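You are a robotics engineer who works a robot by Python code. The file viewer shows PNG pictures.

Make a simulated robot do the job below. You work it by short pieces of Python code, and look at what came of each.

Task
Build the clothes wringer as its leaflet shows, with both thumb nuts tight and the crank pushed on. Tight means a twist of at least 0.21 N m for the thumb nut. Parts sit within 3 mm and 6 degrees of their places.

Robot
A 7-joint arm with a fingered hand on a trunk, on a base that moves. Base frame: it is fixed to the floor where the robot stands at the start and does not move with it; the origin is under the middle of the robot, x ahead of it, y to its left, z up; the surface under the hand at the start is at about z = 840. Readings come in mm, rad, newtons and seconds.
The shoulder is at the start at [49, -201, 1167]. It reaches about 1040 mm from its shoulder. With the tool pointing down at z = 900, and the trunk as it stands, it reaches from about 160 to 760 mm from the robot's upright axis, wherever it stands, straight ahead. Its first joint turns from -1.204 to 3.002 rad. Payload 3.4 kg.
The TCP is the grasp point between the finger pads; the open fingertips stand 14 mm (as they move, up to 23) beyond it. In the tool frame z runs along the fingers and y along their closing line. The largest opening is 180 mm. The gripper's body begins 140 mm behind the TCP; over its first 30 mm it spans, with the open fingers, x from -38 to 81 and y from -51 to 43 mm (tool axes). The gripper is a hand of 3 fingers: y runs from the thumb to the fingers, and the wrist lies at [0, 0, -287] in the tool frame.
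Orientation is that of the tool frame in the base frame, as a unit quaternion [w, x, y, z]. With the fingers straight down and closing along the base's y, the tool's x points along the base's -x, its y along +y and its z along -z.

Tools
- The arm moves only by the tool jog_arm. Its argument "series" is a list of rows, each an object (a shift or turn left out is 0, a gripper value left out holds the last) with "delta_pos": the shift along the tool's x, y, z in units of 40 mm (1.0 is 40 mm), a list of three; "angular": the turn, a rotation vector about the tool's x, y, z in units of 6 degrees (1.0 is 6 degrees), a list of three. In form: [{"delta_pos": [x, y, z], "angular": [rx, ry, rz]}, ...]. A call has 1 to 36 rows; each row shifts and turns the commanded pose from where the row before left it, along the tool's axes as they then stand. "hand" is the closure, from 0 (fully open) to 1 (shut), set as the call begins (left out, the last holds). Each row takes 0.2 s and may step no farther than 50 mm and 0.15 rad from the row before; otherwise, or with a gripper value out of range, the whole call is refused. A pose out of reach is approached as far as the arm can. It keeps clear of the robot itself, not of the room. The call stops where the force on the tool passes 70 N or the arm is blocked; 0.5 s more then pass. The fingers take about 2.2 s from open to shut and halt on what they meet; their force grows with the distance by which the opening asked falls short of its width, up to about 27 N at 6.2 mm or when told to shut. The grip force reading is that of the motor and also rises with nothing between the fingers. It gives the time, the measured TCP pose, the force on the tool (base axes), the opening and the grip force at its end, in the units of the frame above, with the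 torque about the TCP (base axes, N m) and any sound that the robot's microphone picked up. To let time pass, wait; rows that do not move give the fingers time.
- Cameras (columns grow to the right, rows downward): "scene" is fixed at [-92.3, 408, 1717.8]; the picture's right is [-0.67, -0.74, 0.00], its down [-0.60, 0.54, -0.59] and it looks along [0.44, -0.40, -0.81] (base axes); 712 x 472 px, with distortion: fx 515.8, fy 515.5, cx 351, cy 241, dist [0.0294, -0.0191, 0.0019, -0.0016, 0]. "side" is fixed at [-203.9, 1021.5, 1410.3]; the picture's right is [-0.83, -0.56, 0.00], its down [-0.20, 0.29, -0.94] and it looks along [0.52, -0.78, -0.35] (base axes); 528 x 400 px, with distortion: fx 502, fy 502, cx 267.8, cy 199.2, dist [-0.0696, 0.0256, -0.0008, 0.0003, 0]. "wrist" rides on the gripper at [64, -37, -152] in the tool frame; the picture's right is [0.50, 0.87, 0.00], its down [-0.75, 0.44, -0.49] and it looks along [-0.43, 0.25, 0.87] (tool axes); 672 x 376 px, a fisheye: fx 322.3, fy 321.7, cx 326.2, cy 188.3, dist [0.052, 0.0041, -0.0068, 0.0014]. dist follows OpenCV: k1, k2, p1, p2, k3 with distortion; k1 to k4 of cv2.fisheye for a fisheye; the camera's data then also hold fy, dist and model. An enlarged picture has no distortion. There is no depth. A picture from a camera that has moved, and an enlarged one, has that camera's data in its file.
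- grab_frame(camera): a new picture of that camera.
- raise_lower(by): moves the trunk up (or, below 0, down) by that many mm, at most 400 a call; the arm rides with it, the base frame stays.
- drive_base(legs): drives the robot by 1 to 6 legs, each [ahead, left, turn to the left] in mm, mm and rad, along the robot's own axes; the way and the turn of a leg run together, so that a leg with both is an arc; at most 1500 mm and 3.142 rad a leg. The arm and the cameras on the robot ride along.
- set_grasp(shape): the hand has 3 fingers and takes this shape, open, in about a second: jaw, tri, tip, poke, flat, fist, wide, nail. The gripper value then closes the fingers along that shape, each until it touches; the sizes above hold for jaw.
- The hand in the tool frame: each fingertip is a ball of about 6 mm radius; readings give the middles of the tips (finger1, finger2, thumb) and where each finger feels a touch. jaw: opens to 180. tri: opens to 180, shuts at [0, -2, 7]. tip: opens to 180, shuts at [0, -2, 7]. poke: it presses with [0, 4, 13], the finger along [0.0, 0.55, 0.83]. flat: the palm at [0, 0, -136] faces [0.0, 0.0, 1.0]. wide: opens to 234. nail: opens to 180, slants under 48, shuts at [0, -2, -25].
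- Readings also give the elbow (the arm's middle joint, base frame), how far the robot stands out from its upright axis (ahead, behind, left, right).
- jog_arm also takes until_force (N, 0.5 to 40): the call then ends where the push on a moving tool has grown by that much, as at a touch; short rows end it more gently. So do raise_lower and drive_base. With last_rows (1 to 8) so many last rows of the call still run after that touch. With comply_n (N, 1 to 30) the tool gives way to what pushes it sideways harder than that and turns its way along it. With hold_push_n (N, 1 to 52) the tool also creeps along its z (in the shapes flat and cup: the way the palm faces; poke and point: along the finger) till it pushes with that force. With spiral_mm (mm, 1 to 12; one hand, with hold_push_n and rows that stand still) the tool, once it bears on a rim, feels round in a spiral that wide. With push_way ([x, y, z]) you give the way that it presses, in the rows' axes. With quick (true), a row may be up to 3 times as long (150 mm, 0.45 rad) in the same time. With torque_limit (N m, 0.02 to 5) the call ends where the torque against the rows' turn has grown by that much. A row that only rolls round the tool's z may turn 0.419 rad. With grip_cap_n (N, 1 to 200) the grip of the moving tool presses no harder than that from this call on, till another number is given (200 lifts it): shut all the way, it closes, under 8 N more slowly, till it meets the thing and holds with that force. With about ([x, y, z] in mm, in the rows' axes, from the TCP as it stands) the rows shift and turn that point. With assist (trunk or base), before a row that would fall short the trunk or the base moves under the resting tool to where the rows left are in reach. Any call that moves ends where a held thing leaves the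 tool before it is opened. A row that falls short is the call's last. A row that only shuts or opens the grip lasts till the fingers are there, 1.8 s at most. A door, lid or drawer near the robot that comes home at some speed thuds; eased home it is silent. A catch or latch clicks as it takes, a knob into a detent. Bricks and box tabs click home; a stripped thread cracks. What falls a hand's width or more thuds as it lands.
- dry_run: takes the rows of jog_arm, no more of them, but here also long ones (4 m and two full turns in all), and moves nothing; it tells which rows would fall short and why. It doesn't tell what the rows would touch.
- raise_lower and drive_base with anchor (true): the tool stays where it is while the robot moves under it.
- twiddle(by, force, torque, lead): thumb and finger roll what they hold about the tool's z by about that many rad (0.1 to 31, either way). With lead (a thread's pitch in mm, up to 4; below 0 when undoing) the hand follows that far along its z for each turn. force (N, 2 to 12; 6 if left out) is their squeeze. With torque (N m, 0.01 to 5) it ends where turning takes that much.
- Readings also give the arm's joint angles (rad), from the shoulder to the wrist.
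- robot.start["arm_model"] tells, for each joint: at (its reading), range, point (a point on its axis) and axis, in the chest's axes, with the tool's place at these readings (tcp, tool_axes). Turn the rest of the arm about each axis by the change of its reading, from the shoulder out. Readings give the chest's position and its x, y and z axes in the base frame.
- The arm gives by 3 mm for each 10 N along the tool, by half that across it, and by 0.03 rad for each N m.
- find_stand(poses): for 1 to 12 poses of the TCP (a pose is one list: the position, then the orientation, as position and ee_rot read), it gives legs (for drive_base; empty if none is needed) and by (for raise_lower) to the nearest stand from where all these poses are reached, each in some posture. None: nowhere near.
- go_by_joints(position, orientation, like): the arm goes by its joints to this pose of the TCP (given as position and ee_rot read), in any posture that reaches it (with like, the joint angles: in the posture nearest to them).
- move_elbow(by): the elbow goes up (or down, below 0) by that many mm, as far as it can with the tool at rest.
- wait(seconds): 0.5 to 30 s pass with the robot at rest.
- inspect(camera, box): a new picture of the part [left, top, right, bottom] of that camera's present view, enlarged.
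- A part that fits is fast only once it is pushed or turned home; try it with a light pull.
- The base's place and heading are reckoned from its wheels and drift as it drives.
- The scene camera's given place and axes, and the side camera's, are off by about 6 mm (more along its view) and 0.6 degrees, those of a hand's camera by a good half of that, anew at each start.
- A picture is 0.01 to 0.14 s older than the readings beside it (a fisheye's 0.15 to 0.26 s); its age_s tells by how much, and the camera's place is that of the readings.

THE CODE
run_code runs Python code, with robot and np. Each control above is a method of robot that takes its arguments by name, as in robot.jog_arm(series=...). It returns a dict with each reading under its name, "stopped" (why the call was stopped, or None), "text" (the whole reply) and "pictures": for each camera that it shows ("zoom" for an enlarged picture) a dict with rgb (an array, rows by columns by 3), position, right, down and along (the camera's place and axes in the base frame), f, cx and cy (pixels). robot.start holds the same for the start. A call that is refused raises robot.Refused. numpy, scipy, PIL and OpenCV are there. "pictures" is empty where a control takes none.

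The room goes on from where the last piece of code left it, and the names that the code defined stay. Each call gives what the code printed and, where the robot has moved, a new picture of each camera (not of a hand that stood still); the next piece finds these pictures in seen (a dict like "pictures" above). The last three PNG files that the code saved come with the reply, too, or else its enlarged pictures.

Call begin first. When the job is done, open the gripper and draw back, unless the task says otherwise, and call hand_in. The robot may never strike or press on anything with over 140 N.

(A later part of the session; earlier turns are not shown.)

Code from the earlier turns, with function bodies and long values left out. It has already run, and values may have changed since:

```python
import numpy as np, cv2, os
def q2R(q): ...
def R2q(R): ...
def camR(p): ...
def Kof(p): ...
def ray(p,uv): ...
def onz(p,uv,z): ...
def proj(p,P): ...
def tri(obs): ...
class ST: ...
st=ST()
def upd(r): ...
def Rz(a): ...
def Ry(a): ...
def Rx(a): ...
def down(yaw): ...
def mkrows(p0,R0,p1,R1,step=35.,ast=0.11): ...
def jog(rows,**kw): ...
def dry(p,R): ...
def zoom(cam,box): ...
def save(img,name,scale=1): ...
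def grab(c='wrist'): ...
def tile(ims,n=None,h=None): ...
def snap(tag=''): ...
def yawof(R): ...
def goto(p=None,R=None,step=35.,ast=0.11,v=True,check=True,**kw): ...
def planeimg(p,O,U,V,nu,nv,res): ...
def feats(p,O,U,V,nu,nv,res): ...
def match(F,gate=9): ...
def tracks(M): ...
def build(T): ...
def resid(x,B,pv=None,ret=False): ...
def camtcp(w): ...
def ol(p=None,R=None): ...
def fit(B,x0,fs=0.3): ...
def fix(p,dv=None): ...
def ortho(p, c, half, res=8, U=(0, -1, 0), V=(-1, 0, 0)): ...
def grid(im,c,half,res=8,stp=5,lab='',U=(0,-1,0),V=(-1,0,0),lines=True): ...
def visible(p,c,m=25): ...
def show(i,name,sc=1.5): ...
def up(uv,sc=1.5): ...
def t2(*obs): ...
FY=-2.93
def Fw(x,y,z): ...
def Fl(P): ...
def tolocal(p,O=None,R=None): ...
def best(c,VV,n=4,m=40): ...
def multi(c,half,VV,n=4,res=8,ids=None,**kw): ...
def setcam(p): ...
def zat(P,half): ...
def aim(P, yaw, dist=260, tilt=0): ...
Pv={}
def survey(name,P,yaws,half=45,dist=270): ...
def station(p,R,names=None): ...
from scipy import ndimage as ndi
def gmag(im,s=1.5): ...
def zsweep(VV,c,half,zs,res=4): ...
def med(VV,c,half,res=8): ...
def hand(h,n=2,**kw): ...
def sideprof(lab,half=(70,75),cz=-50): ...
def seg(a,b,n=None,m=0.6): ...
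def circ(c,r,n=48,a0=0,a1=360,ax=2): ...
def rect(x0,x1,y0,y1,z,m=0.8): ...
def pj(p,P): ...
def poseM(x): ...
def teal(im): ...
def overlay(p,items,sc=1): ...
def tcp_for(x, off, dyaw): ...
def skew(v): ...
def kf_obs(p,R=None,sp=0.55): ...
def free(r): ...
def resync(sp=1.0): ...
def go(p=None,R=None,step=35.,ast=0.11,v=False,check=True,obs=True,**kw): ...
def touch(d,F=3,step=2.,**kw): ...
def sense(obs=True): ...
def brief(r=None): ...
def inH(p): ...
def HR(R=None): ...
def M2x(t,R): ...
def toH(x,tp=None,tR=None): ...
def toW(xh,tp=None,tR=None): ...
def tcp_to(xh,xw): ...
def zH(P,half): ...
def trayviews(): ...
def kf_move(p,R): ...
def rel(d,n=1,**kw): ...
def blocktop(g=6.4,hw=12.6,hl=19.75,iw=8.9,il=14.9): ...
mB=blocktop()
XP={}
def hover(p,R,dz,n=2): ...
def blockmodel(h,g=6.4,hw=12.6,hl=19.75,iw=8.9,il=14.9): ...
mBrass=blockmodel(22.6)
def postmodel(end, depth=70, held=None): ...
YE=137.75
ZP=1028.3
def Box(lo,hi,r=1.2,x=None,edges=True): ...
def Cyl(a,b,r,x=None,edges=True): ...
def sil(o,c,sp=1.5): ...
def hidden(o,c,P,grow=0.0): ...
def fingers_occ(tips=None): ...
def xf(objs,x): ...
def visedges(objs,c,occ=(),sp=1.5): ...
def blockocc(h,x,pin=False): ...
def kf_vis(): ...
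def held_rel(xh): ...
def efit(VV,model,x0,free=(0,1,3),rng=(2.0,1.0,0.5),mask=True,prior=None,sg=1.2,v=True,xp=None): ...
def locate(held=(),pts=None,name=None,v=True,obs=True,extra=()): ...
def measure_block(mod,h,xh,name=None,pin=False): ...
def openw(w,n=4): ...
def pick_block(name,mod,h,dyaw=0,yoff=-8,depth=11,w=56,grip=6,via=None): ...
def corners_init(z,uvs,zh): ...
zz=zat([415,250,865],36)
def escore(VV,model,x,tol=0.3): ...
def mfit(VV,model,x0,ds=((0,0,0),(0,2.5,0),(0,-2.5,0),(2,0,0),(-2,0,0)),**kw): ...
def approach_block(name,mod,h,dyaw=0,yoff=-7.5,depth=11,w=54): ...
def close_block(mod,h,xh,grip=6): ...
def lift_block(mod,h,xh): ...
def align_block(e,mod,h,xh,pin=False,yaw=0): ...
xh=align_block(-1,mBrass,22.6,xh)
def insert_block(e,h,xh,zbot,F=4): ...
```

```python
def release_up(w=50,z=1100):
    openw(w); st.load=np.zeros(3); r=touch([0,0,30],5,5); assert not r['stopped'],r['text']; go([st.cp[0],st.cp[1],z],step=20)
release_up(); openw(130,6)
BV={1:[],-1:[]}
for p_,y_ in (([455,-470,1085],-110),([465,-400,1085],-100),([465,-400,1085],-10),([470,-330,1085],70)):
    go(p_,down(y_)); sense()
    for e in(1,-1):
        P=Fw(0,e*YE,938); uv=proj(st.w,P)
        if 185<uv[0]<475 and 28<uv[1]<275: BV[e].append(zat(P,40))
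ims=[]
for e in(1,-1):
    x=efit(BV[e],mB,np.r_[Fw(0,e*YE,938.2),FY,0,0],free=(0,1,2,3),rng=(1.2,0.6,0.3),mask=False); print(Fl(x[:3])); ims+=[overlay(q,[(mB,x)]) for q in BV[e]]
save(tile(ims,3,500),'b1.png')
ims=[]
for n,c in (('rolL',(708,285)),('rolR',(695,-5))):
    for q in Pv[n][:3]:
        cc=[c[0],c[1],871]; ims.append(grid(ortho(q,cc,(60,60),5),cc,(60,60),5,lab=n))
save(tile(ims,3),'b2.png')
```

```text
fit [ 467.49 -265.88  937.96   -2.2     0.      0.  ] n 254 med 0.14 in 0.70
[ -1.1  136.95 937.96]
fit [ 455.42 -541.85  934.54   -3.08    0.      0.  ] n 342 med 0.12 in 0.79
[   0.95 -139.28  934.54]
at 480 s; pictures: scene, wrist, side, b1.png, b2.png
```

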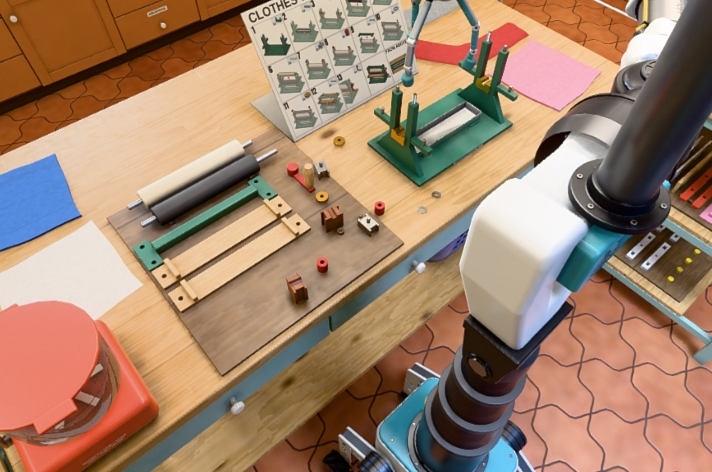

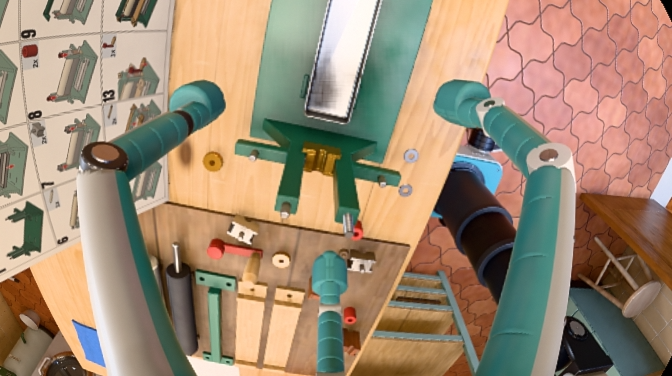

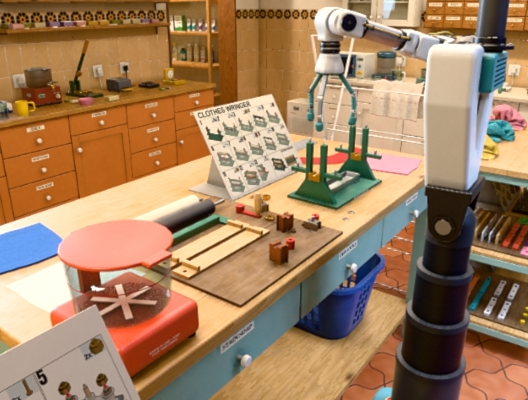

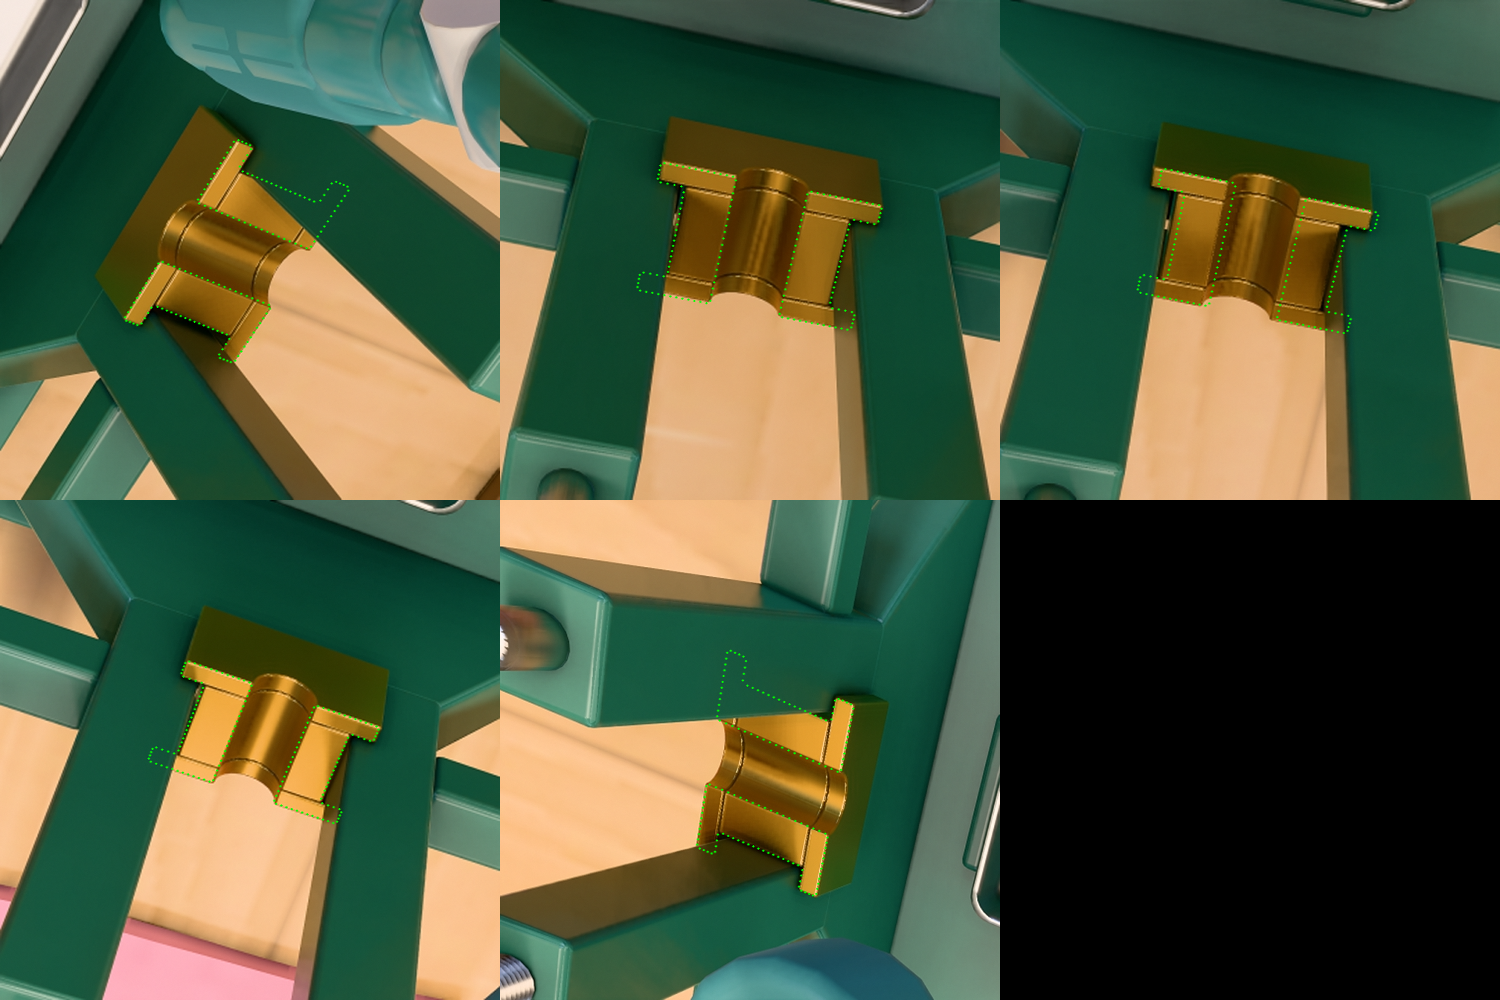

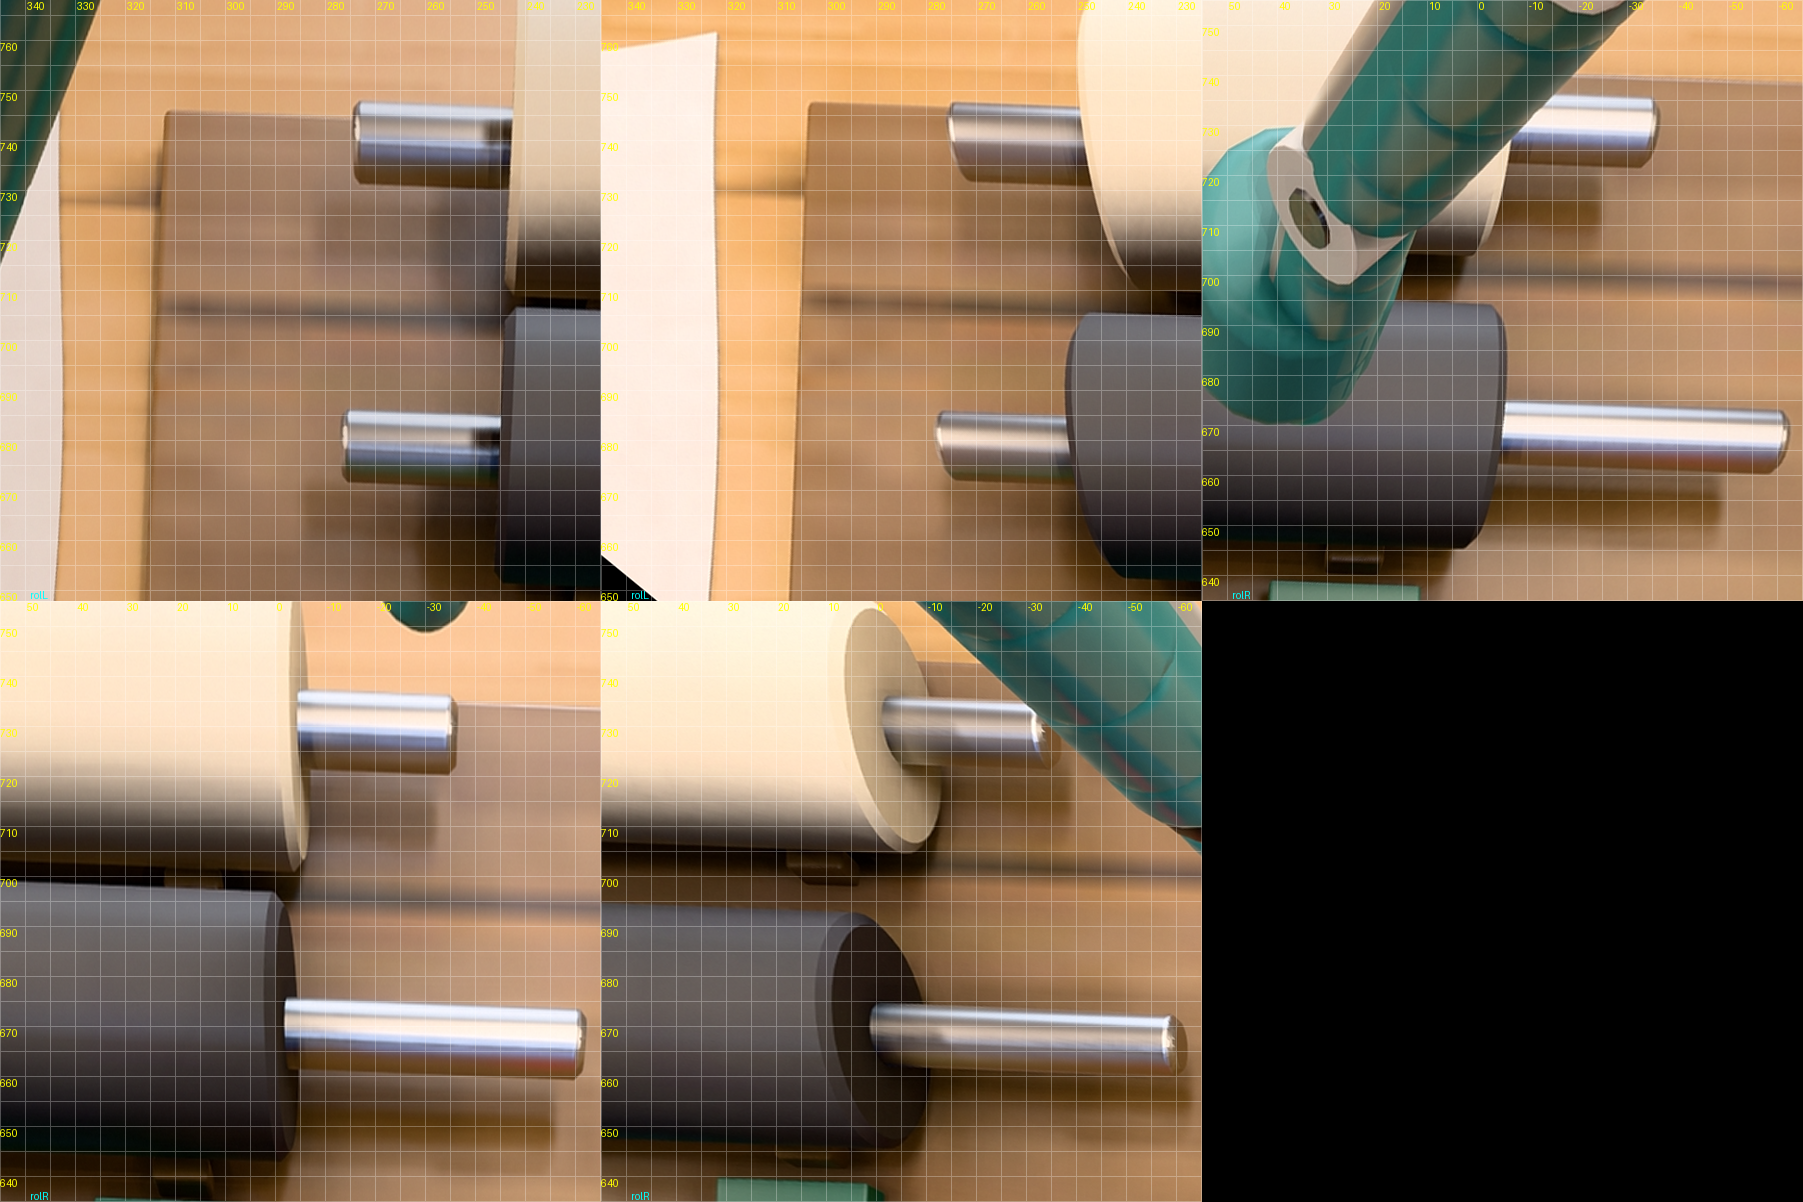

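```python
RR=23.0; HL=123.2
def roller_objs(long_,R=None):
    R=R or RR; yr=-182.0 if long_ else -154.5
    return [Cyl([0,-HL+2,0],[0,HL-2,0],R),Cyl([0,HL+1,0],[0,153.5,0],5.9),Cyl([0,-HL-1,0],[0,yr+1,0],5.9)]
def rollermodel(long_,R=None,occ=None):
    R=R or RR; ob=roller_objs(long_,R); yr=-182.0 if long_ else -154.5
    def m(p,x):
        t,Rm=poseM(x); c=Rm.T@(p['position']-t); o=[sil(b,c,2.0 if i==0 else 1.0) for i,b in enumerate(ob)]
        for y,r,sg in((HL,R-2,1),(HL-2,R,1),(-HL,R-2,-1),(-HL+2,R,-1),(154.5,5,1),(yr,5,-1)):
            cc=circ([0,y,0],r,60 if r>10 else 24,ax=1); n=cc[:,:3]-[0,y,0]; n/=np.linalg.norm(n,axis=1,keepdims=True); d=c-cc[:,:3]; d/=np.linalg.norm(d,axis=1,keepdims=True)
            ax=np.array([0,sg,0.]); vc=(d*(n+ax)).sum(1)>0; vo=((d*n).sum(1)>0) if r==R else (d@ax>0)
            o.append(cc[vc!=vo])
        mo=np.vstack(o); P=mo[:,:3]
        # hidden by the body
        d=c-P; s_=np.linspace(0.004,0.5,90); Q=P[:,None]+s_[None,:,None]*d[:,None]
        h=((np.abs(Q[...,1])<HL-1)&(np.hypot(Q[...,0],Q[...,2])<R-0.7)).any(1)
        for o2 in (occ or []): h|=hidden(o2,p['position'],P@Rm.T+t,1.0)
        return mo[~h]
    return m
RV=Pv['rolL']+Pv['rolR']
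for R_ in (22.4,22.7,23.0,23.3):
    x=efit(RV,rollermodel(True,R_),[673.1,121.7,871,-2.15,0,0],free=(0,1,2,3),rng=(1.5,0.7,0.4))
XP['black']=efit(RV,rollermodel(True),[673.1,121.7,871,-2.15,0,0],free=(0,1,2,3),rng=(1.5,0.7,0.4))
XP['cream']=efit(RV,rollermodel(False),[733.9,119.4,871,-2.15,0,0],free=(0,1,2,3),rng=(1.5,0.7,0.4))
save(tile([overlay(q,[(rollermodel(True),XP['black']),(rollermodel(False),XP['cream'])]) for q in RV[:6]],3,600),'a1.png')
def roller_grasp(x,tilt,c=-9.7,below=3,dy=0):
    R=Rz(x[3])@Ry(-tilt)@down(-90); return np.array(x[:3])+Rz(x[3])@[0,dy,0]-R@np.array([0,c,7-below]),R
go([470,-330,1100],down(-20)); go([520,0,1080],down(-80))
for n in('black','cream'):
    for tl in (0,12,20):
        p,R=roller_grasp(XP[n],tl); print(n,tl,p,dry(p,R).split('\n')[0][:150])
```

```text
fit [673.28 121.77 870.19  -2.15   0.     0.  ] n 2366 med 0.21 in 0.55
fit [672.68 121.85 870.39  -2.     0.     0.  ] n 2218 med 0.17 in 0.63
fit [672.98 121.81 869.57  -1.99   0.     0.  ] n 2175 med 0.19 in 0.58
fit [673.07 121.82 868.96  -1.94   0.     0.  ] n 2170 med 0.21 in 0.60
fit [672.98 121.81 869.57  -1.99   0.     0.  ] n 2175 med 0.19 in 0.58
fit [737.74 119.43 866.08  -2.42   0.     0.  ] n 1716 med 0.24 in 0.51
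black 0 [682.68 121.47 873.57] every row is in reach
black 12 [681.63 121.51 875.5 ] every row is in reach
black 20 [680.72 121.54 876.65] every row is in reach
cream 0 [747.43 119.02 870.08] would fall short: row 9, 10 (row 9: the arm is stretched; short by 22.0 mm and 0.017 rad; the last pose is in reach with the trunk moved by -200.0 mm;
cream 12 [746.38 119.06 872.01] every row is in reach
cream 20 [745.48 119.1  873.15] every row is in reach
at 486 s; pictures: scene, wrist, side, a1.png
```

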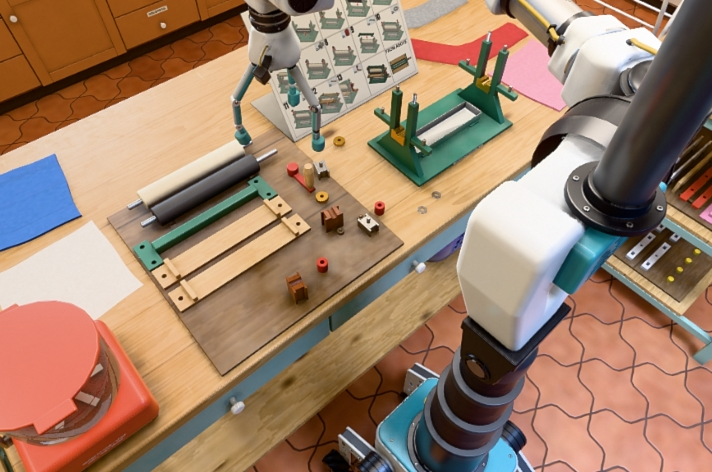

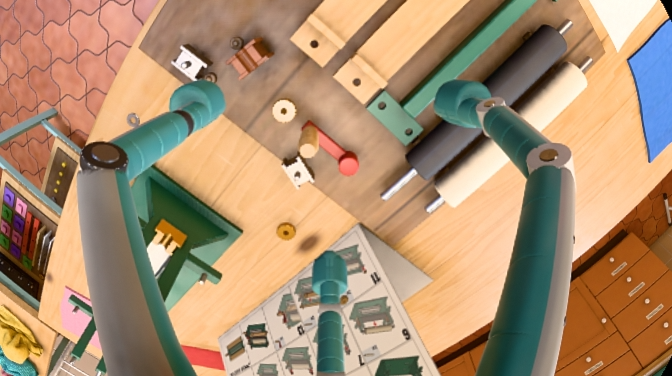

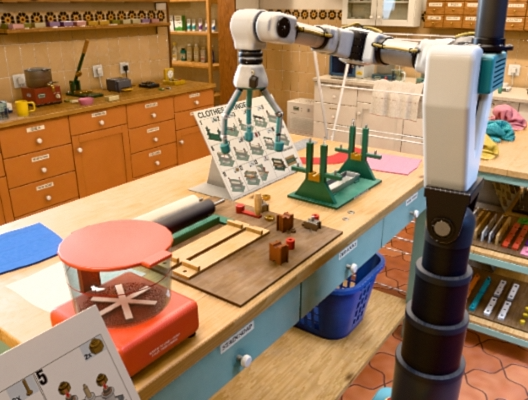

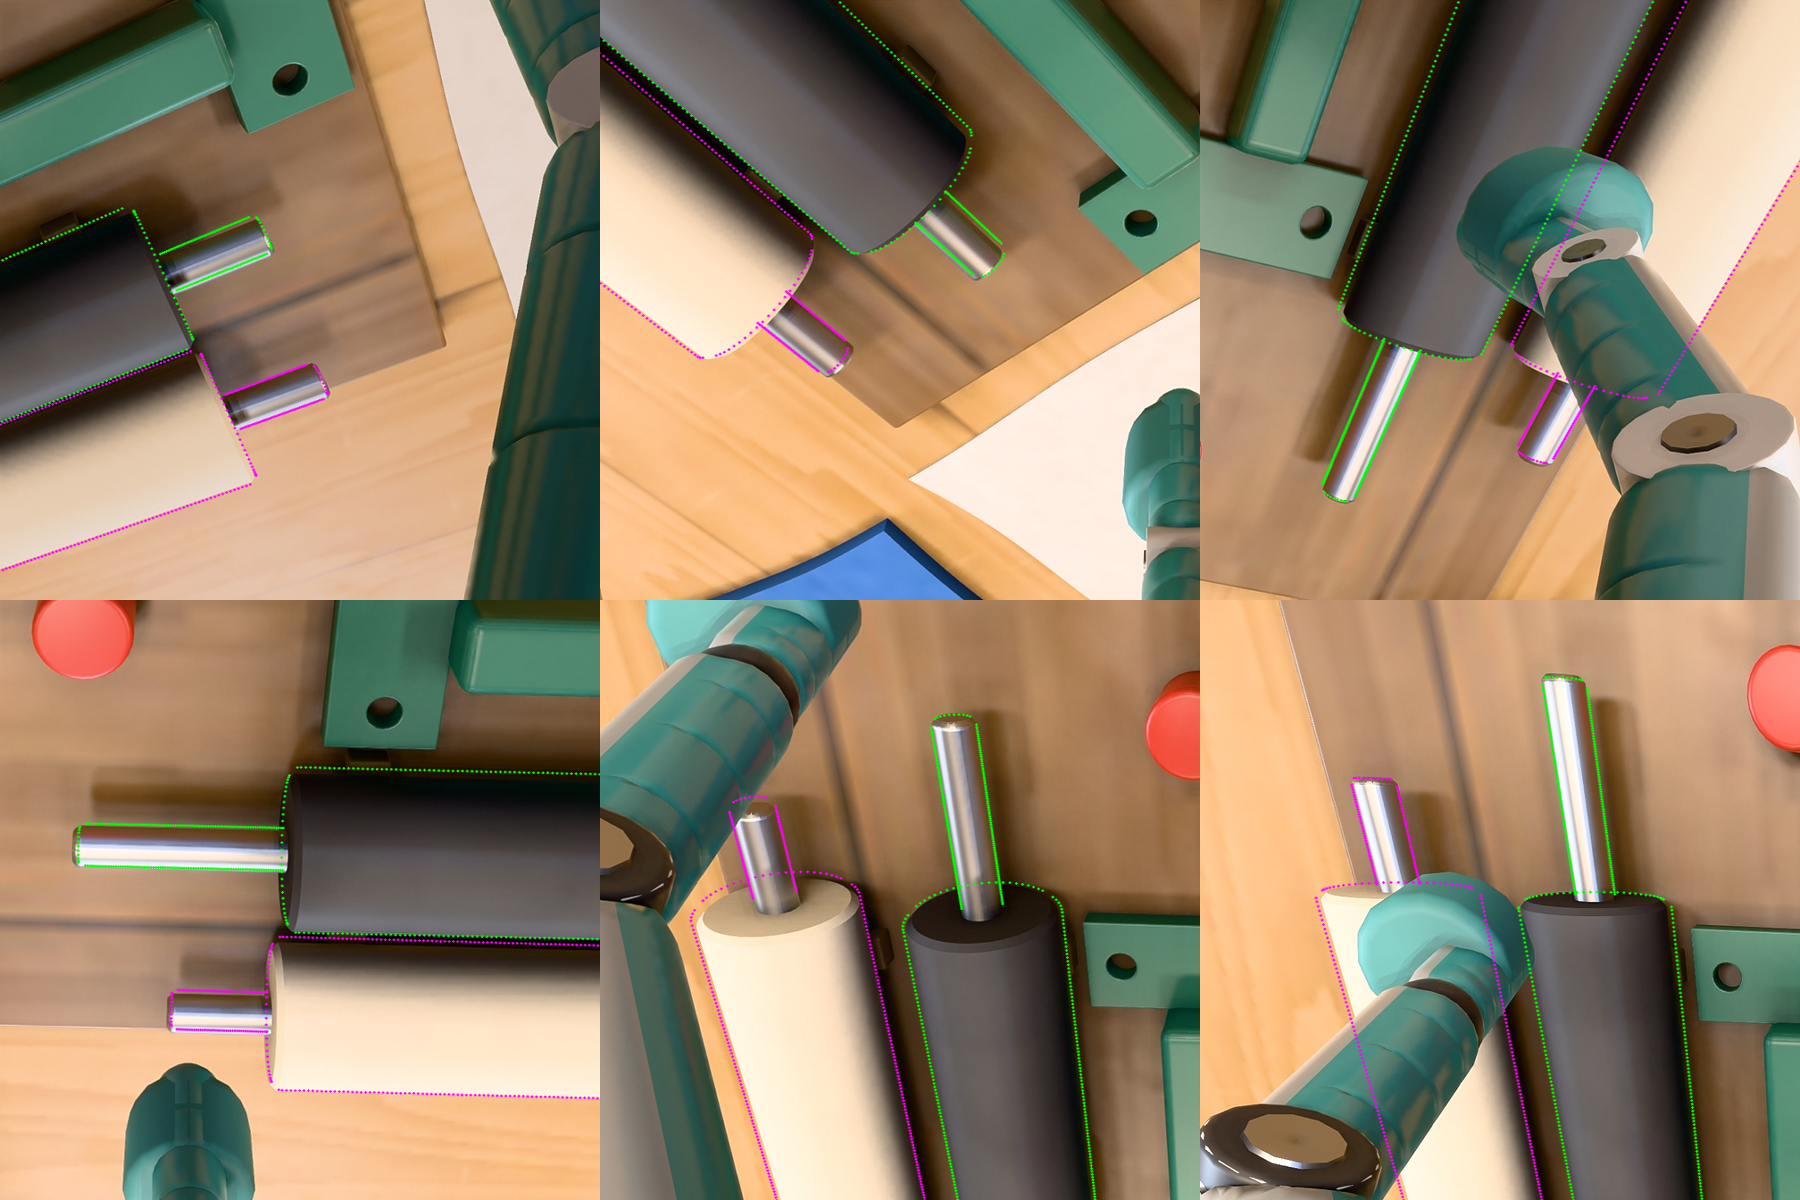

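```python
openw(72,6)
p,R=roller_grasp([673,121.8,870,-2.05,0,0],12,dy=-5)
go(p+[-15,0,110],R); go(p-R[:,2]*45,R); sense()
VV=[zat([673+s_*4,121.8+s_*130,870],55) for s_ in(-1,1)]+[zat([673,121,870],70)]
occ=xf(fingers_occ(),M2x(st.fp,HR(st.fR)))
for R_ in (21.6,21.9,22.2,22.5):
    x=efit(VV+RV,rollermodel(True,R_),[673,121.8,847.6+R_,-2.05,0,0],free=(0,1,2,3),rng=(1.2,0.6,0.4))
RR=22.0
x=efit(VV,rollermodel(True,occ=occ),[673,121.8,869.8,-2.05,0,0],rng=(1.2,0.6,0.4))
save(tile([overlay(q,[(rollermodel(True,occ=occ),x)]) for q in VV],3,620),'a1.png')
```

```text
fit [673.01 121.74 871.33  -2.18   0.     0.  ] n 3008 med 0.18 in 0.64
fit [673.56 121.79 870.19  -2.21   0.     0.  ] n 3017 med 0.12 in 0.71
fit [673.71 121.73 869.58  -2.18   0.     0.  ] n 3031 med 0.18 in 0.69
fit [673.05 121.8  870.18  -2.07   0.     0.  ] n 2861 med 0.17 in 0.63
fit [673.67 121.72 869.8   -2.19   0.     0.  ] n 634 med 0.05 in 1.00
at 493 s; pictures: scene, wrist, side, a1.png
```

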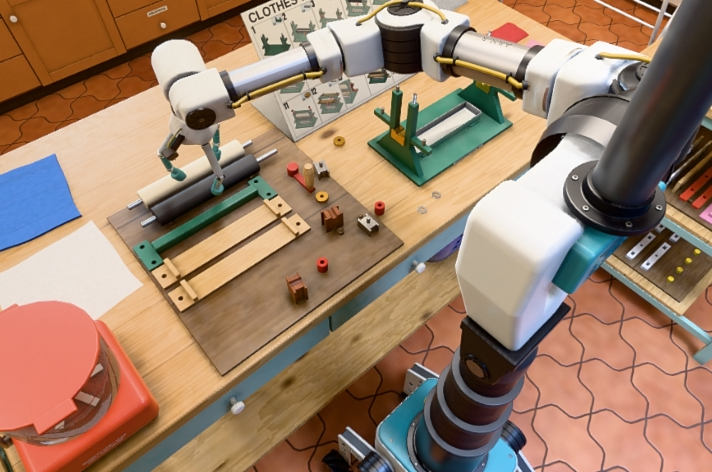

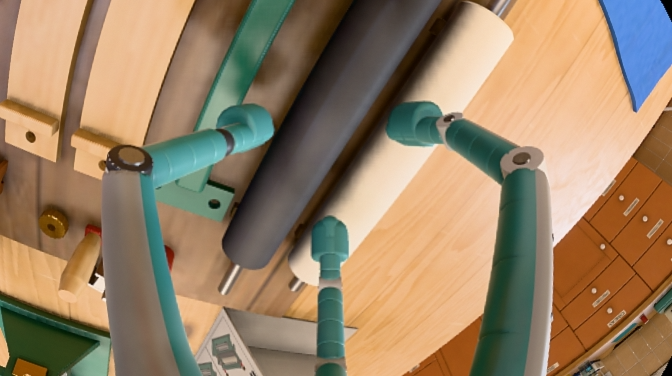

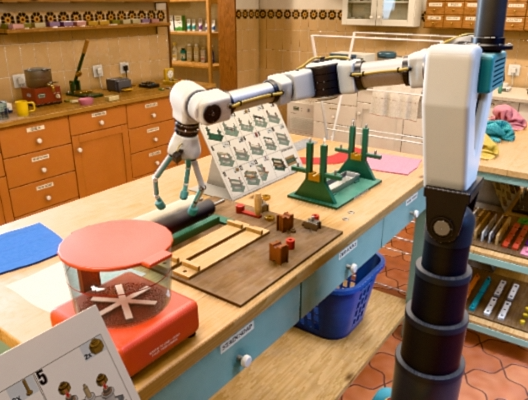

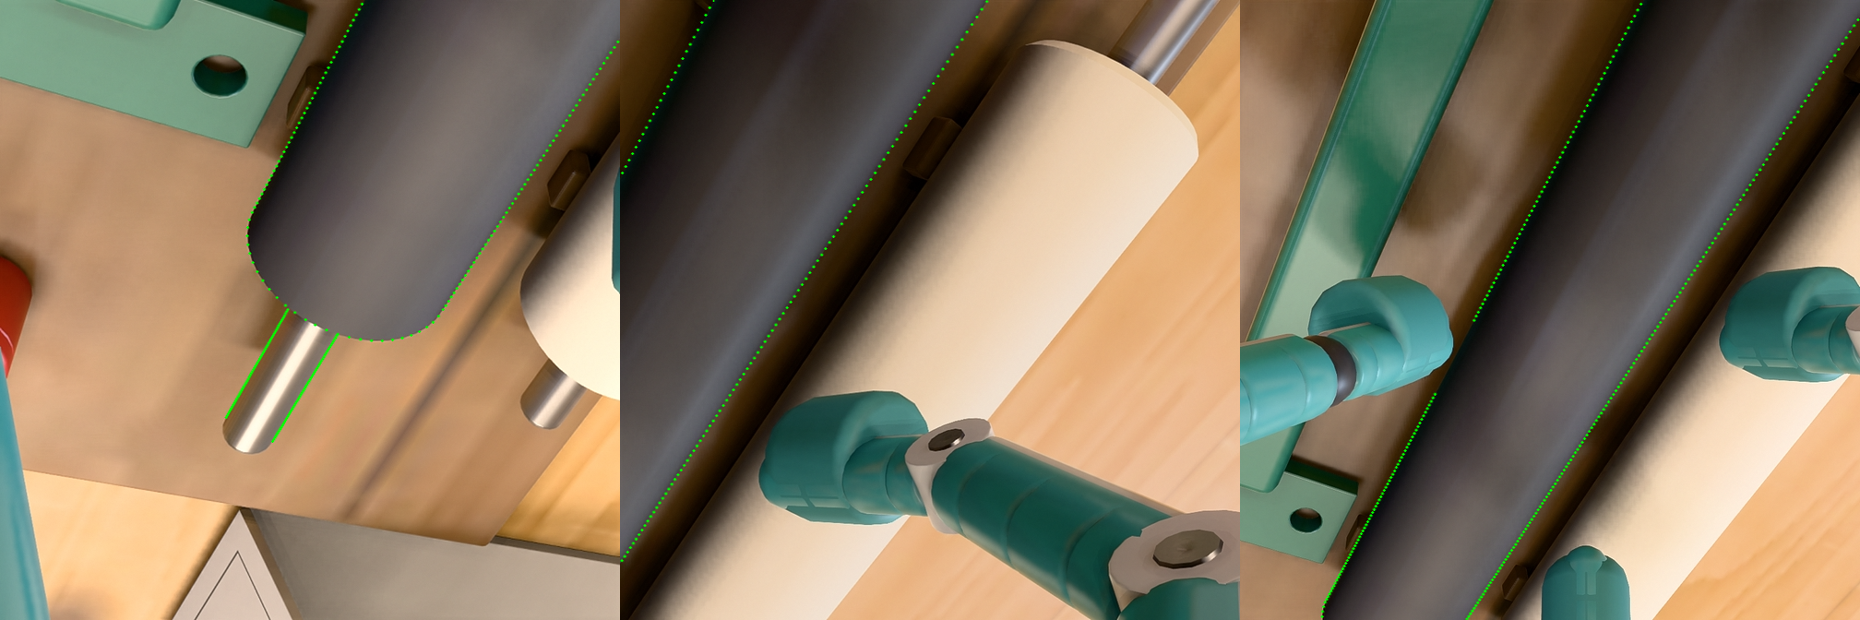

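```python
XP['black']=x.copy()
p,R=roller_grasp(x,12,c=-9.3,dy=-5)
go(p-R[:,2]*30,R); sense(); print(st.fp-(p-R[:,2]*30))
r=touch(p-st.cp,4,3); brief(); assert not r['stopped']
hand(1,8,grip_cap_n=16); sense(obs=False); brief(); print(st.r['fingertips'])
def rollerviews(): return [inH(zH([135,-10,-4],55)),inH(zH([-60,-10,-4],50)),inH(zH([30,-10,-4],70))]
VV=rollerviews(); mR=rollermodel(True,occ=fingers_occ()); xh0=efit(VV,mR,toH(x),free=(0,1,2,3,4),rng=(2,1,0.4),prior=[2,3,1,2,1])
r=rel([0,0,12],4); sense(obs=False); brief(); print(st.r['fingertips'])
VV=rollerviews(); mR=rollermodel(True,occ=fingers_occ()); xh=efit(VV,mR,xh0,free=(0,1,2,3,4),rng=(2,1,0.4),prior=[2,3,1,2,2]); print(toW(xh))
save(tile([overlay(q,[(mR,xh)]) for q in VV],3,620),'a1.png')
```

```text
[ 0.94 -0.63  0.27]
t 497.1 pos [681.4, 114.7, 877.2] cp [681.74 116.41 875.65] yaw -92.4 z [0.205, -0.007, -0.979] F [0.8, -0.7, -0.3] T [-0.02, -0.04, 0.0] w 71.7 g 0.0 stop  {}
t 500.2 pos [683.2, 114.9, 875.3] cp [681.74 116.41 875.65] yaw -92.4 z [0.205, -0.007, -0.979] F [3.2, -0.07, 0.08] T [0.0, 0.0, 0.01] w 45.7 g 16.0 stop  {'touch': [[10.7, 10.7, 4.7], [-11.0, 11.2, 3.8], [-0.4, -31.9, 5.9]]}
[[11.5, 13.7, 3.6], [-10.8, 14.3, 5.3], [-0.5, -35.6, 6.2]]
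fit [ -5.48 -10.21  -1.92  90.18   0.05  11.89] n 537 med 0.02 in 1.00
t 502.0 pos [681.5, 115.3, 886.9] cp [681.74 116.41 887.65] yaw -92.3 z [0.208, -0.01, -0.978] F [-0.06, 0.24, -6.44] T [-0.05, -0.06, 0.03] w 45.1 g 16.0 stop  {'touch': [[9.4, 10.6, 4.2], [-9.4, 8.2, 3.1], [0.0, -32.7, 6.1]]}
[[9.1, 13.8, 3.6], [-8.7, 12.7, 4.7], [-0.2, -35.8, 7.6]]
fit [ -5.97 -11.44  -2.02  89.94  -3.53  11.89] n 476 med 0.02 in 1.00
[671.24 121.98 883.09  -3.14  -3.54  -0.11]
at 502 s; pictures: scene, wrist, side, a1.png
```

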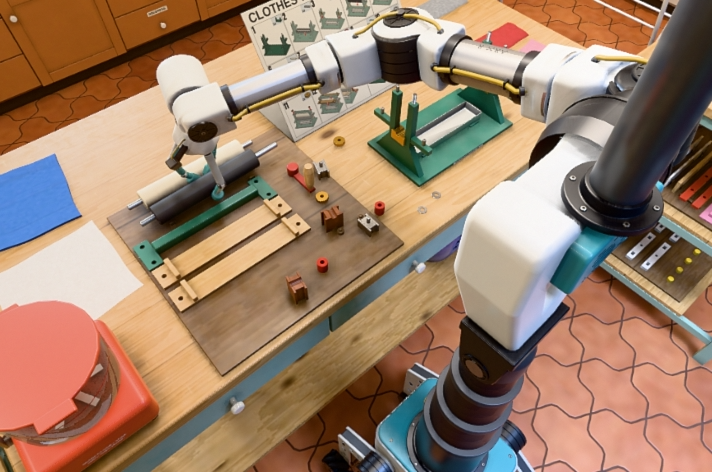

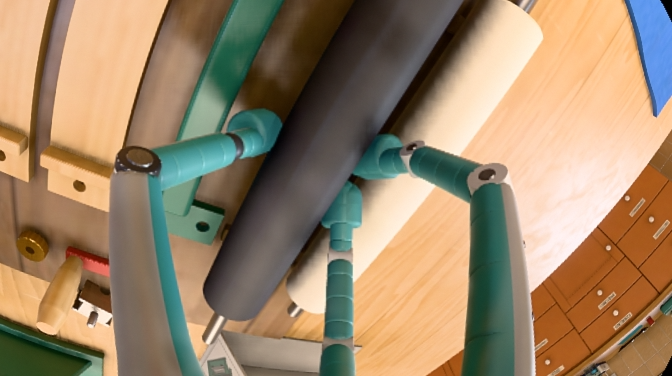

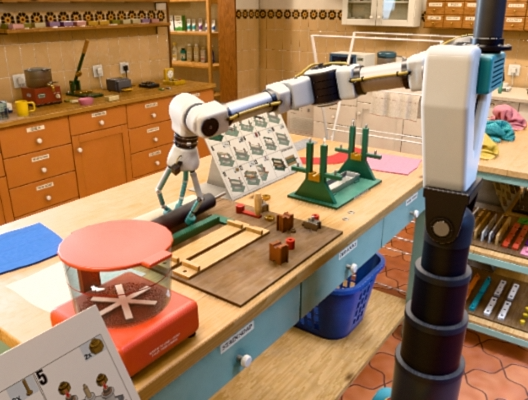

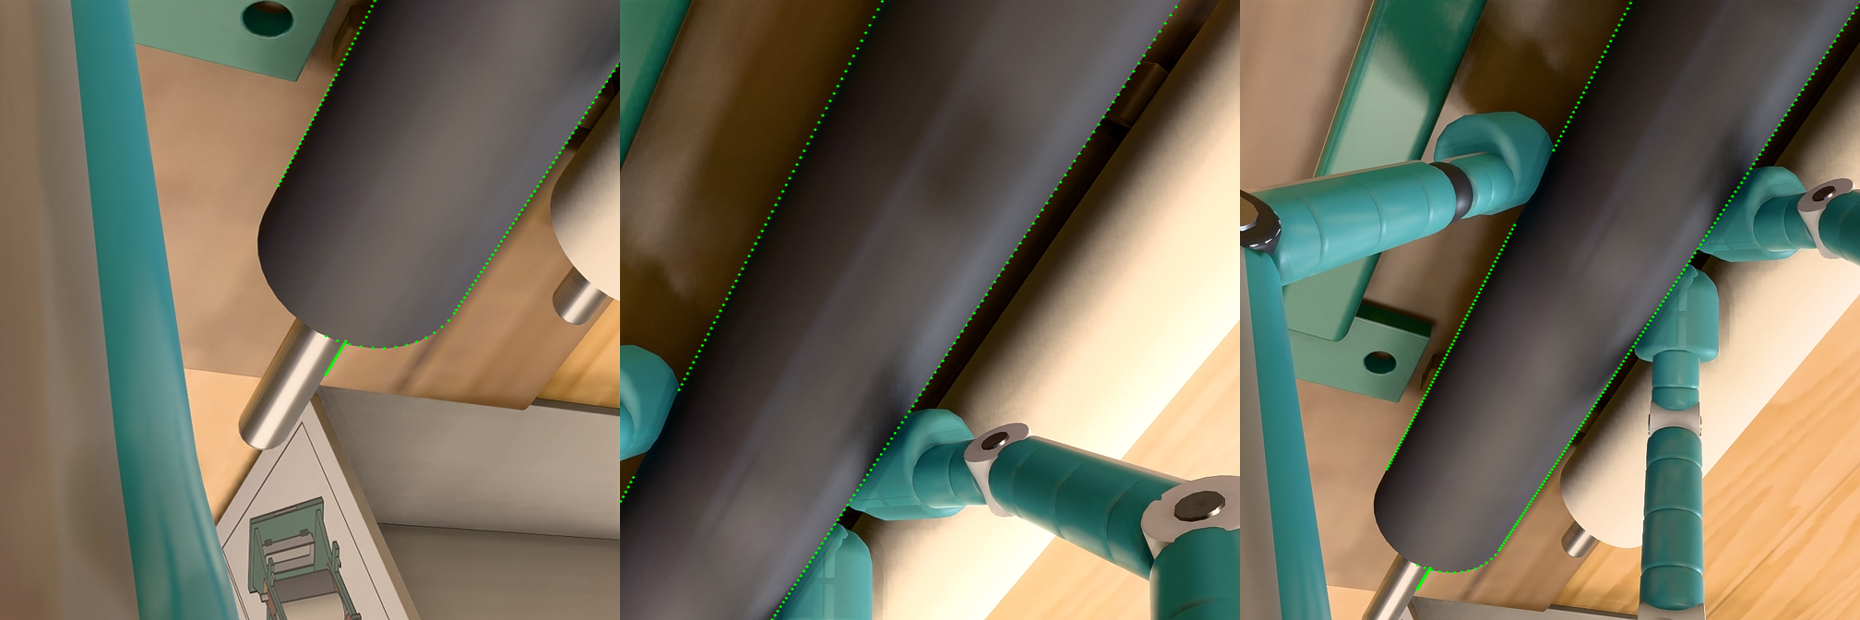

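```python
def meanT(n=20):
    T_=[];F_=[]
    for i in range(n):
        r=upd(robot.wait(seconds=0.5)); T_.append(r['wrist_torque']); F_.append(r['mean force'])
    return np.mean(F_,0),np.mean(T_,0)
F_,T_=meanT(12); print(F_,np.round(T_,4).tolist(),'com y',T_[0]/F_[2]*1000); brief()
VV=rollerviews(); xh=efit(VV,mR,xh,free=(0,1,2,3,4),rng=(2,1,0.4),prior=[2,3,1,2,2]); print(toW(xh))
rel([0,0,-12],6); sense(obs=False); brief()
openw(72,6); sense(); brief()
VV=rollerviews(); mR=rollermodel(True,occ=fingers_occ()); xh=efit(VV,mR,toH(XP['black']),free=(0,1,2,3),rng=(2,1,0.4),prior=[2,3,.3,2]); print(toW(xh))
save(tile([overlay(q,[(mR,xh)]) for q in VV],3,620),'a1.png')
```

```text
[ 0.09 -0.07 -6.65] [-0.0425, -0.0775, 0.0008] com y 6.386975579211022
t 508.1 pos [681.4, 115.4, 886.8] cp [681.74 116.41 887.65] yaw -92.3 z [0.208, -0.01, -0.978] F [0.24, -0.02, -6.86] T [-0.06, -0.09, -0.02] w 44.7 g 16.3 stop  {'touch': [[10.6, 8.2, 3.8], [-9.5, 7.8, 4.0], [1.4, -34.0, 5.6]]}
fit [ -5.69 -12.9   -2.43  89.63  -3.43  11.89] n 461 med 0.02 in 1.00
[669.9  121.76 882.38  -3.41  -3.37  -0.1 ]
t 509.9 pos [682.6, 115.3, 877.2] cp [681.74 116.41 875.65] yaw -92.4 z [0.207, -0.009, -0.978] F [2.29, 0.04, -1.24] T [0.0, 0.02, -0.05] w 44.6 g 15.7 stop  {'touch': [[8.0, 8.3, 3.5], [-9.9, 8.3, 3.7], [0.2, -34.3, 5.9]]}
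t 513.2 pos [682.5, 115.1, 877.3] cp [681.8  115.18 877.07] yaw -92.4 z [0.205, -0.01, -0.979] F [1.1, -0.32, 0.21] T [0.0, 0.07, 0.0] w 78.6 g 0.0 stop  {'touch': [None, None, [0.3, -58.5, -7.5]]}
fit [-6.03 -7.06 -6.21 89.78  0.1  11.83] n 721 med 0.07 in 0.98
[676.79 120.95 870.16  -2.57   0.08  -0.  ]
at 514 s; pictures: scene, wrist, side, a1.png
```

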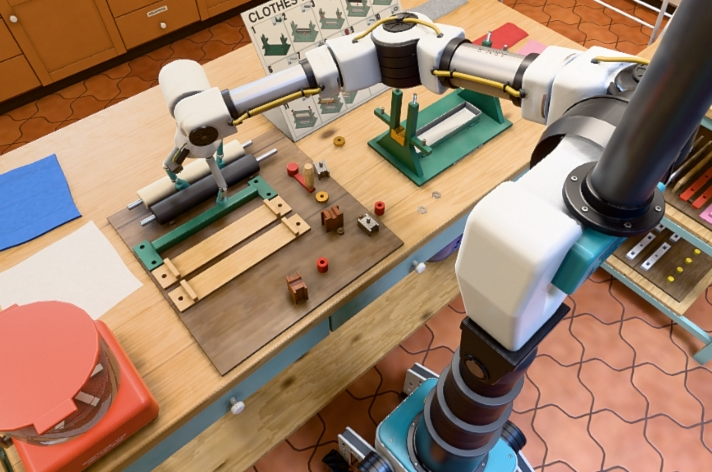

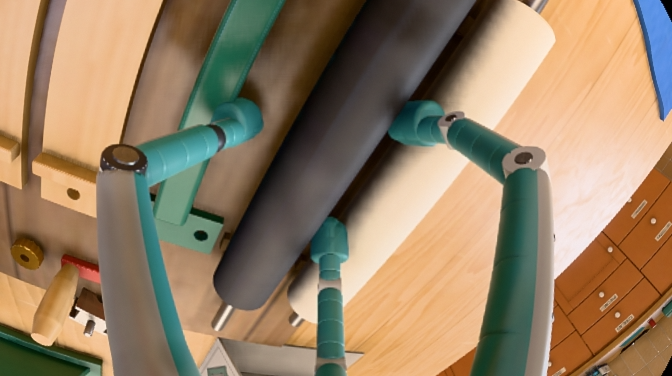

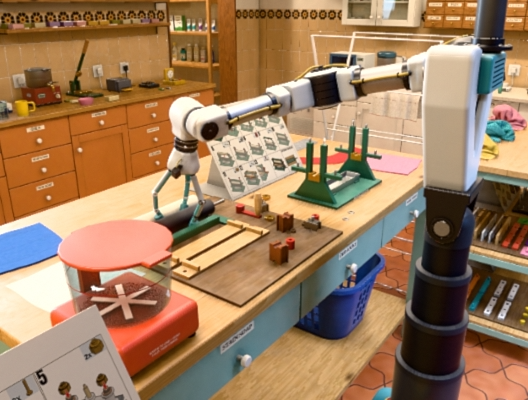

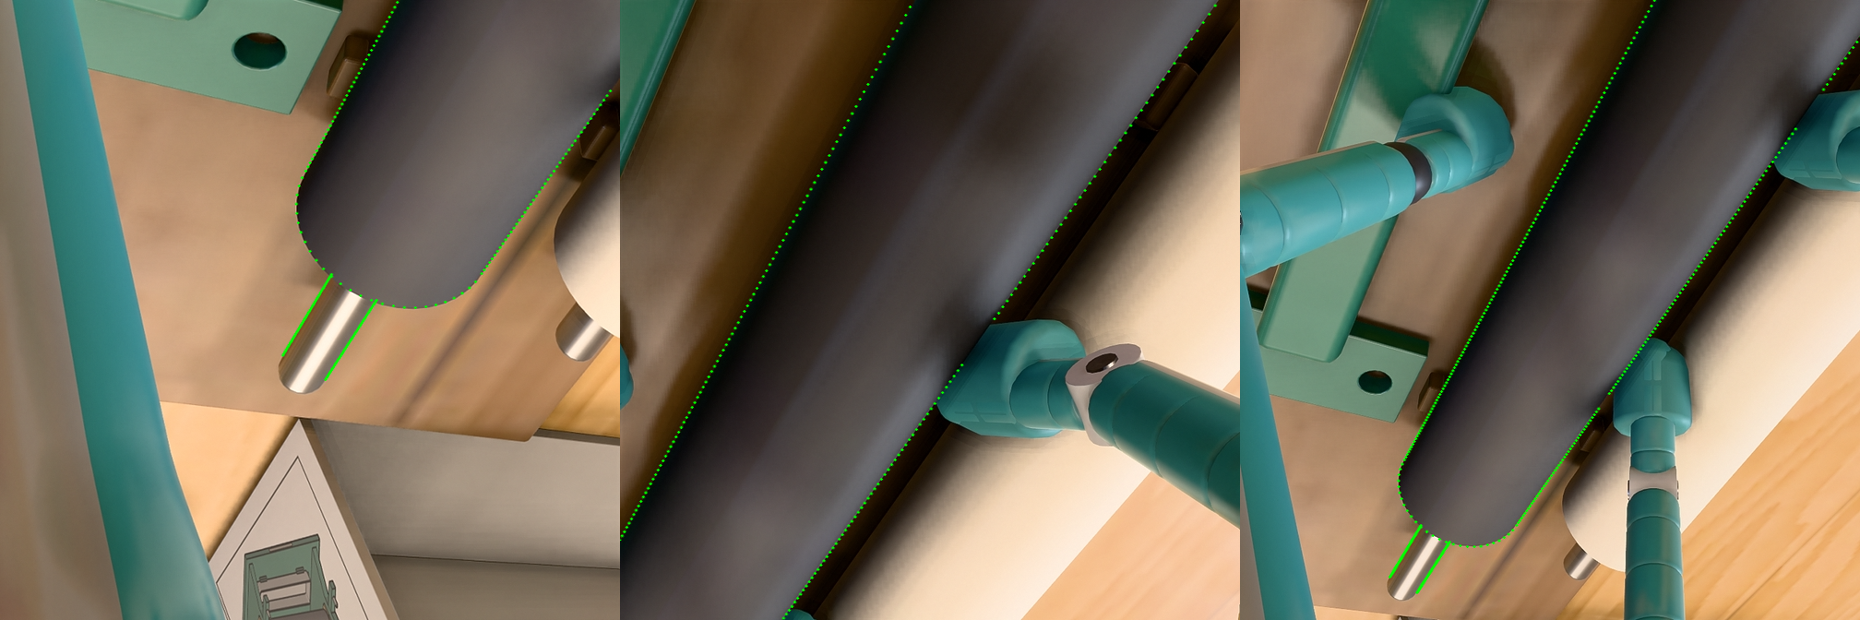

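```python
print(st.r['fingertips'])
openw(68,3); brief(); print(st.r['fingertips'])
upd(robot.wait(seconds=2)); sense(); brief(); print(st.r['fingertips'])
VV=rollerviews(); mR=rollermodel(True,occ=fingers_occ()); xh=efit(VV,mR,xh,free=(0,1,2,3),rng=(2,1,0.4),prior=[2,3,.3,2]); x=toW(xh); print(x)
```

```text
[[37.2, 20.9, 7.0], [-37.0, 21.0, 6.4], [-0.3, -48.2, 7.2]]
t 517.2 pos [682.2, 115.2, 877.2] cp [681.8  115.18 877.07] yaw -92.4 z [0.205, -0.01, -0.979] F [0.63, 0.13, 0.05] T [0.04, -0.03, 0.0] w 70.2 g 0.0 stop  {'touch': [[36.1, 15.5, 4.9], None, None]}
[[36.4, 20.8, 7.2], [-35.9, 20.4, 7.0], [-0.9, -41.4, 6.9]]
t 519.7 pos [682.5, 115.2, 877.2] cp [681.99 115.55 877.37] yaw -92.4 z [0.205, -0.01, -0.979] F [0.64, -0.38, -0.4] T [-0.03, 0.03, 0.0] w 68.9 g 0.0 stop  {'touch': [[35.4, 15.0, 5.7], None, None]}
[[35.5, 20.1, 6.3], [-35.9, 20.4, 7.0], [-0.9, -41.4, 6.9]]
fit [-5.52 -6.97 -6.5  89.9   0.1  11.83] n 644 med 0.04 in 1.00
[677.17 121.44 869.73  -2.58   0.07  -0.08]
at 520 s; pictures: scene, wrist, side, 952_zoom.png, 953_zoom.png, 954_zoom.png
```

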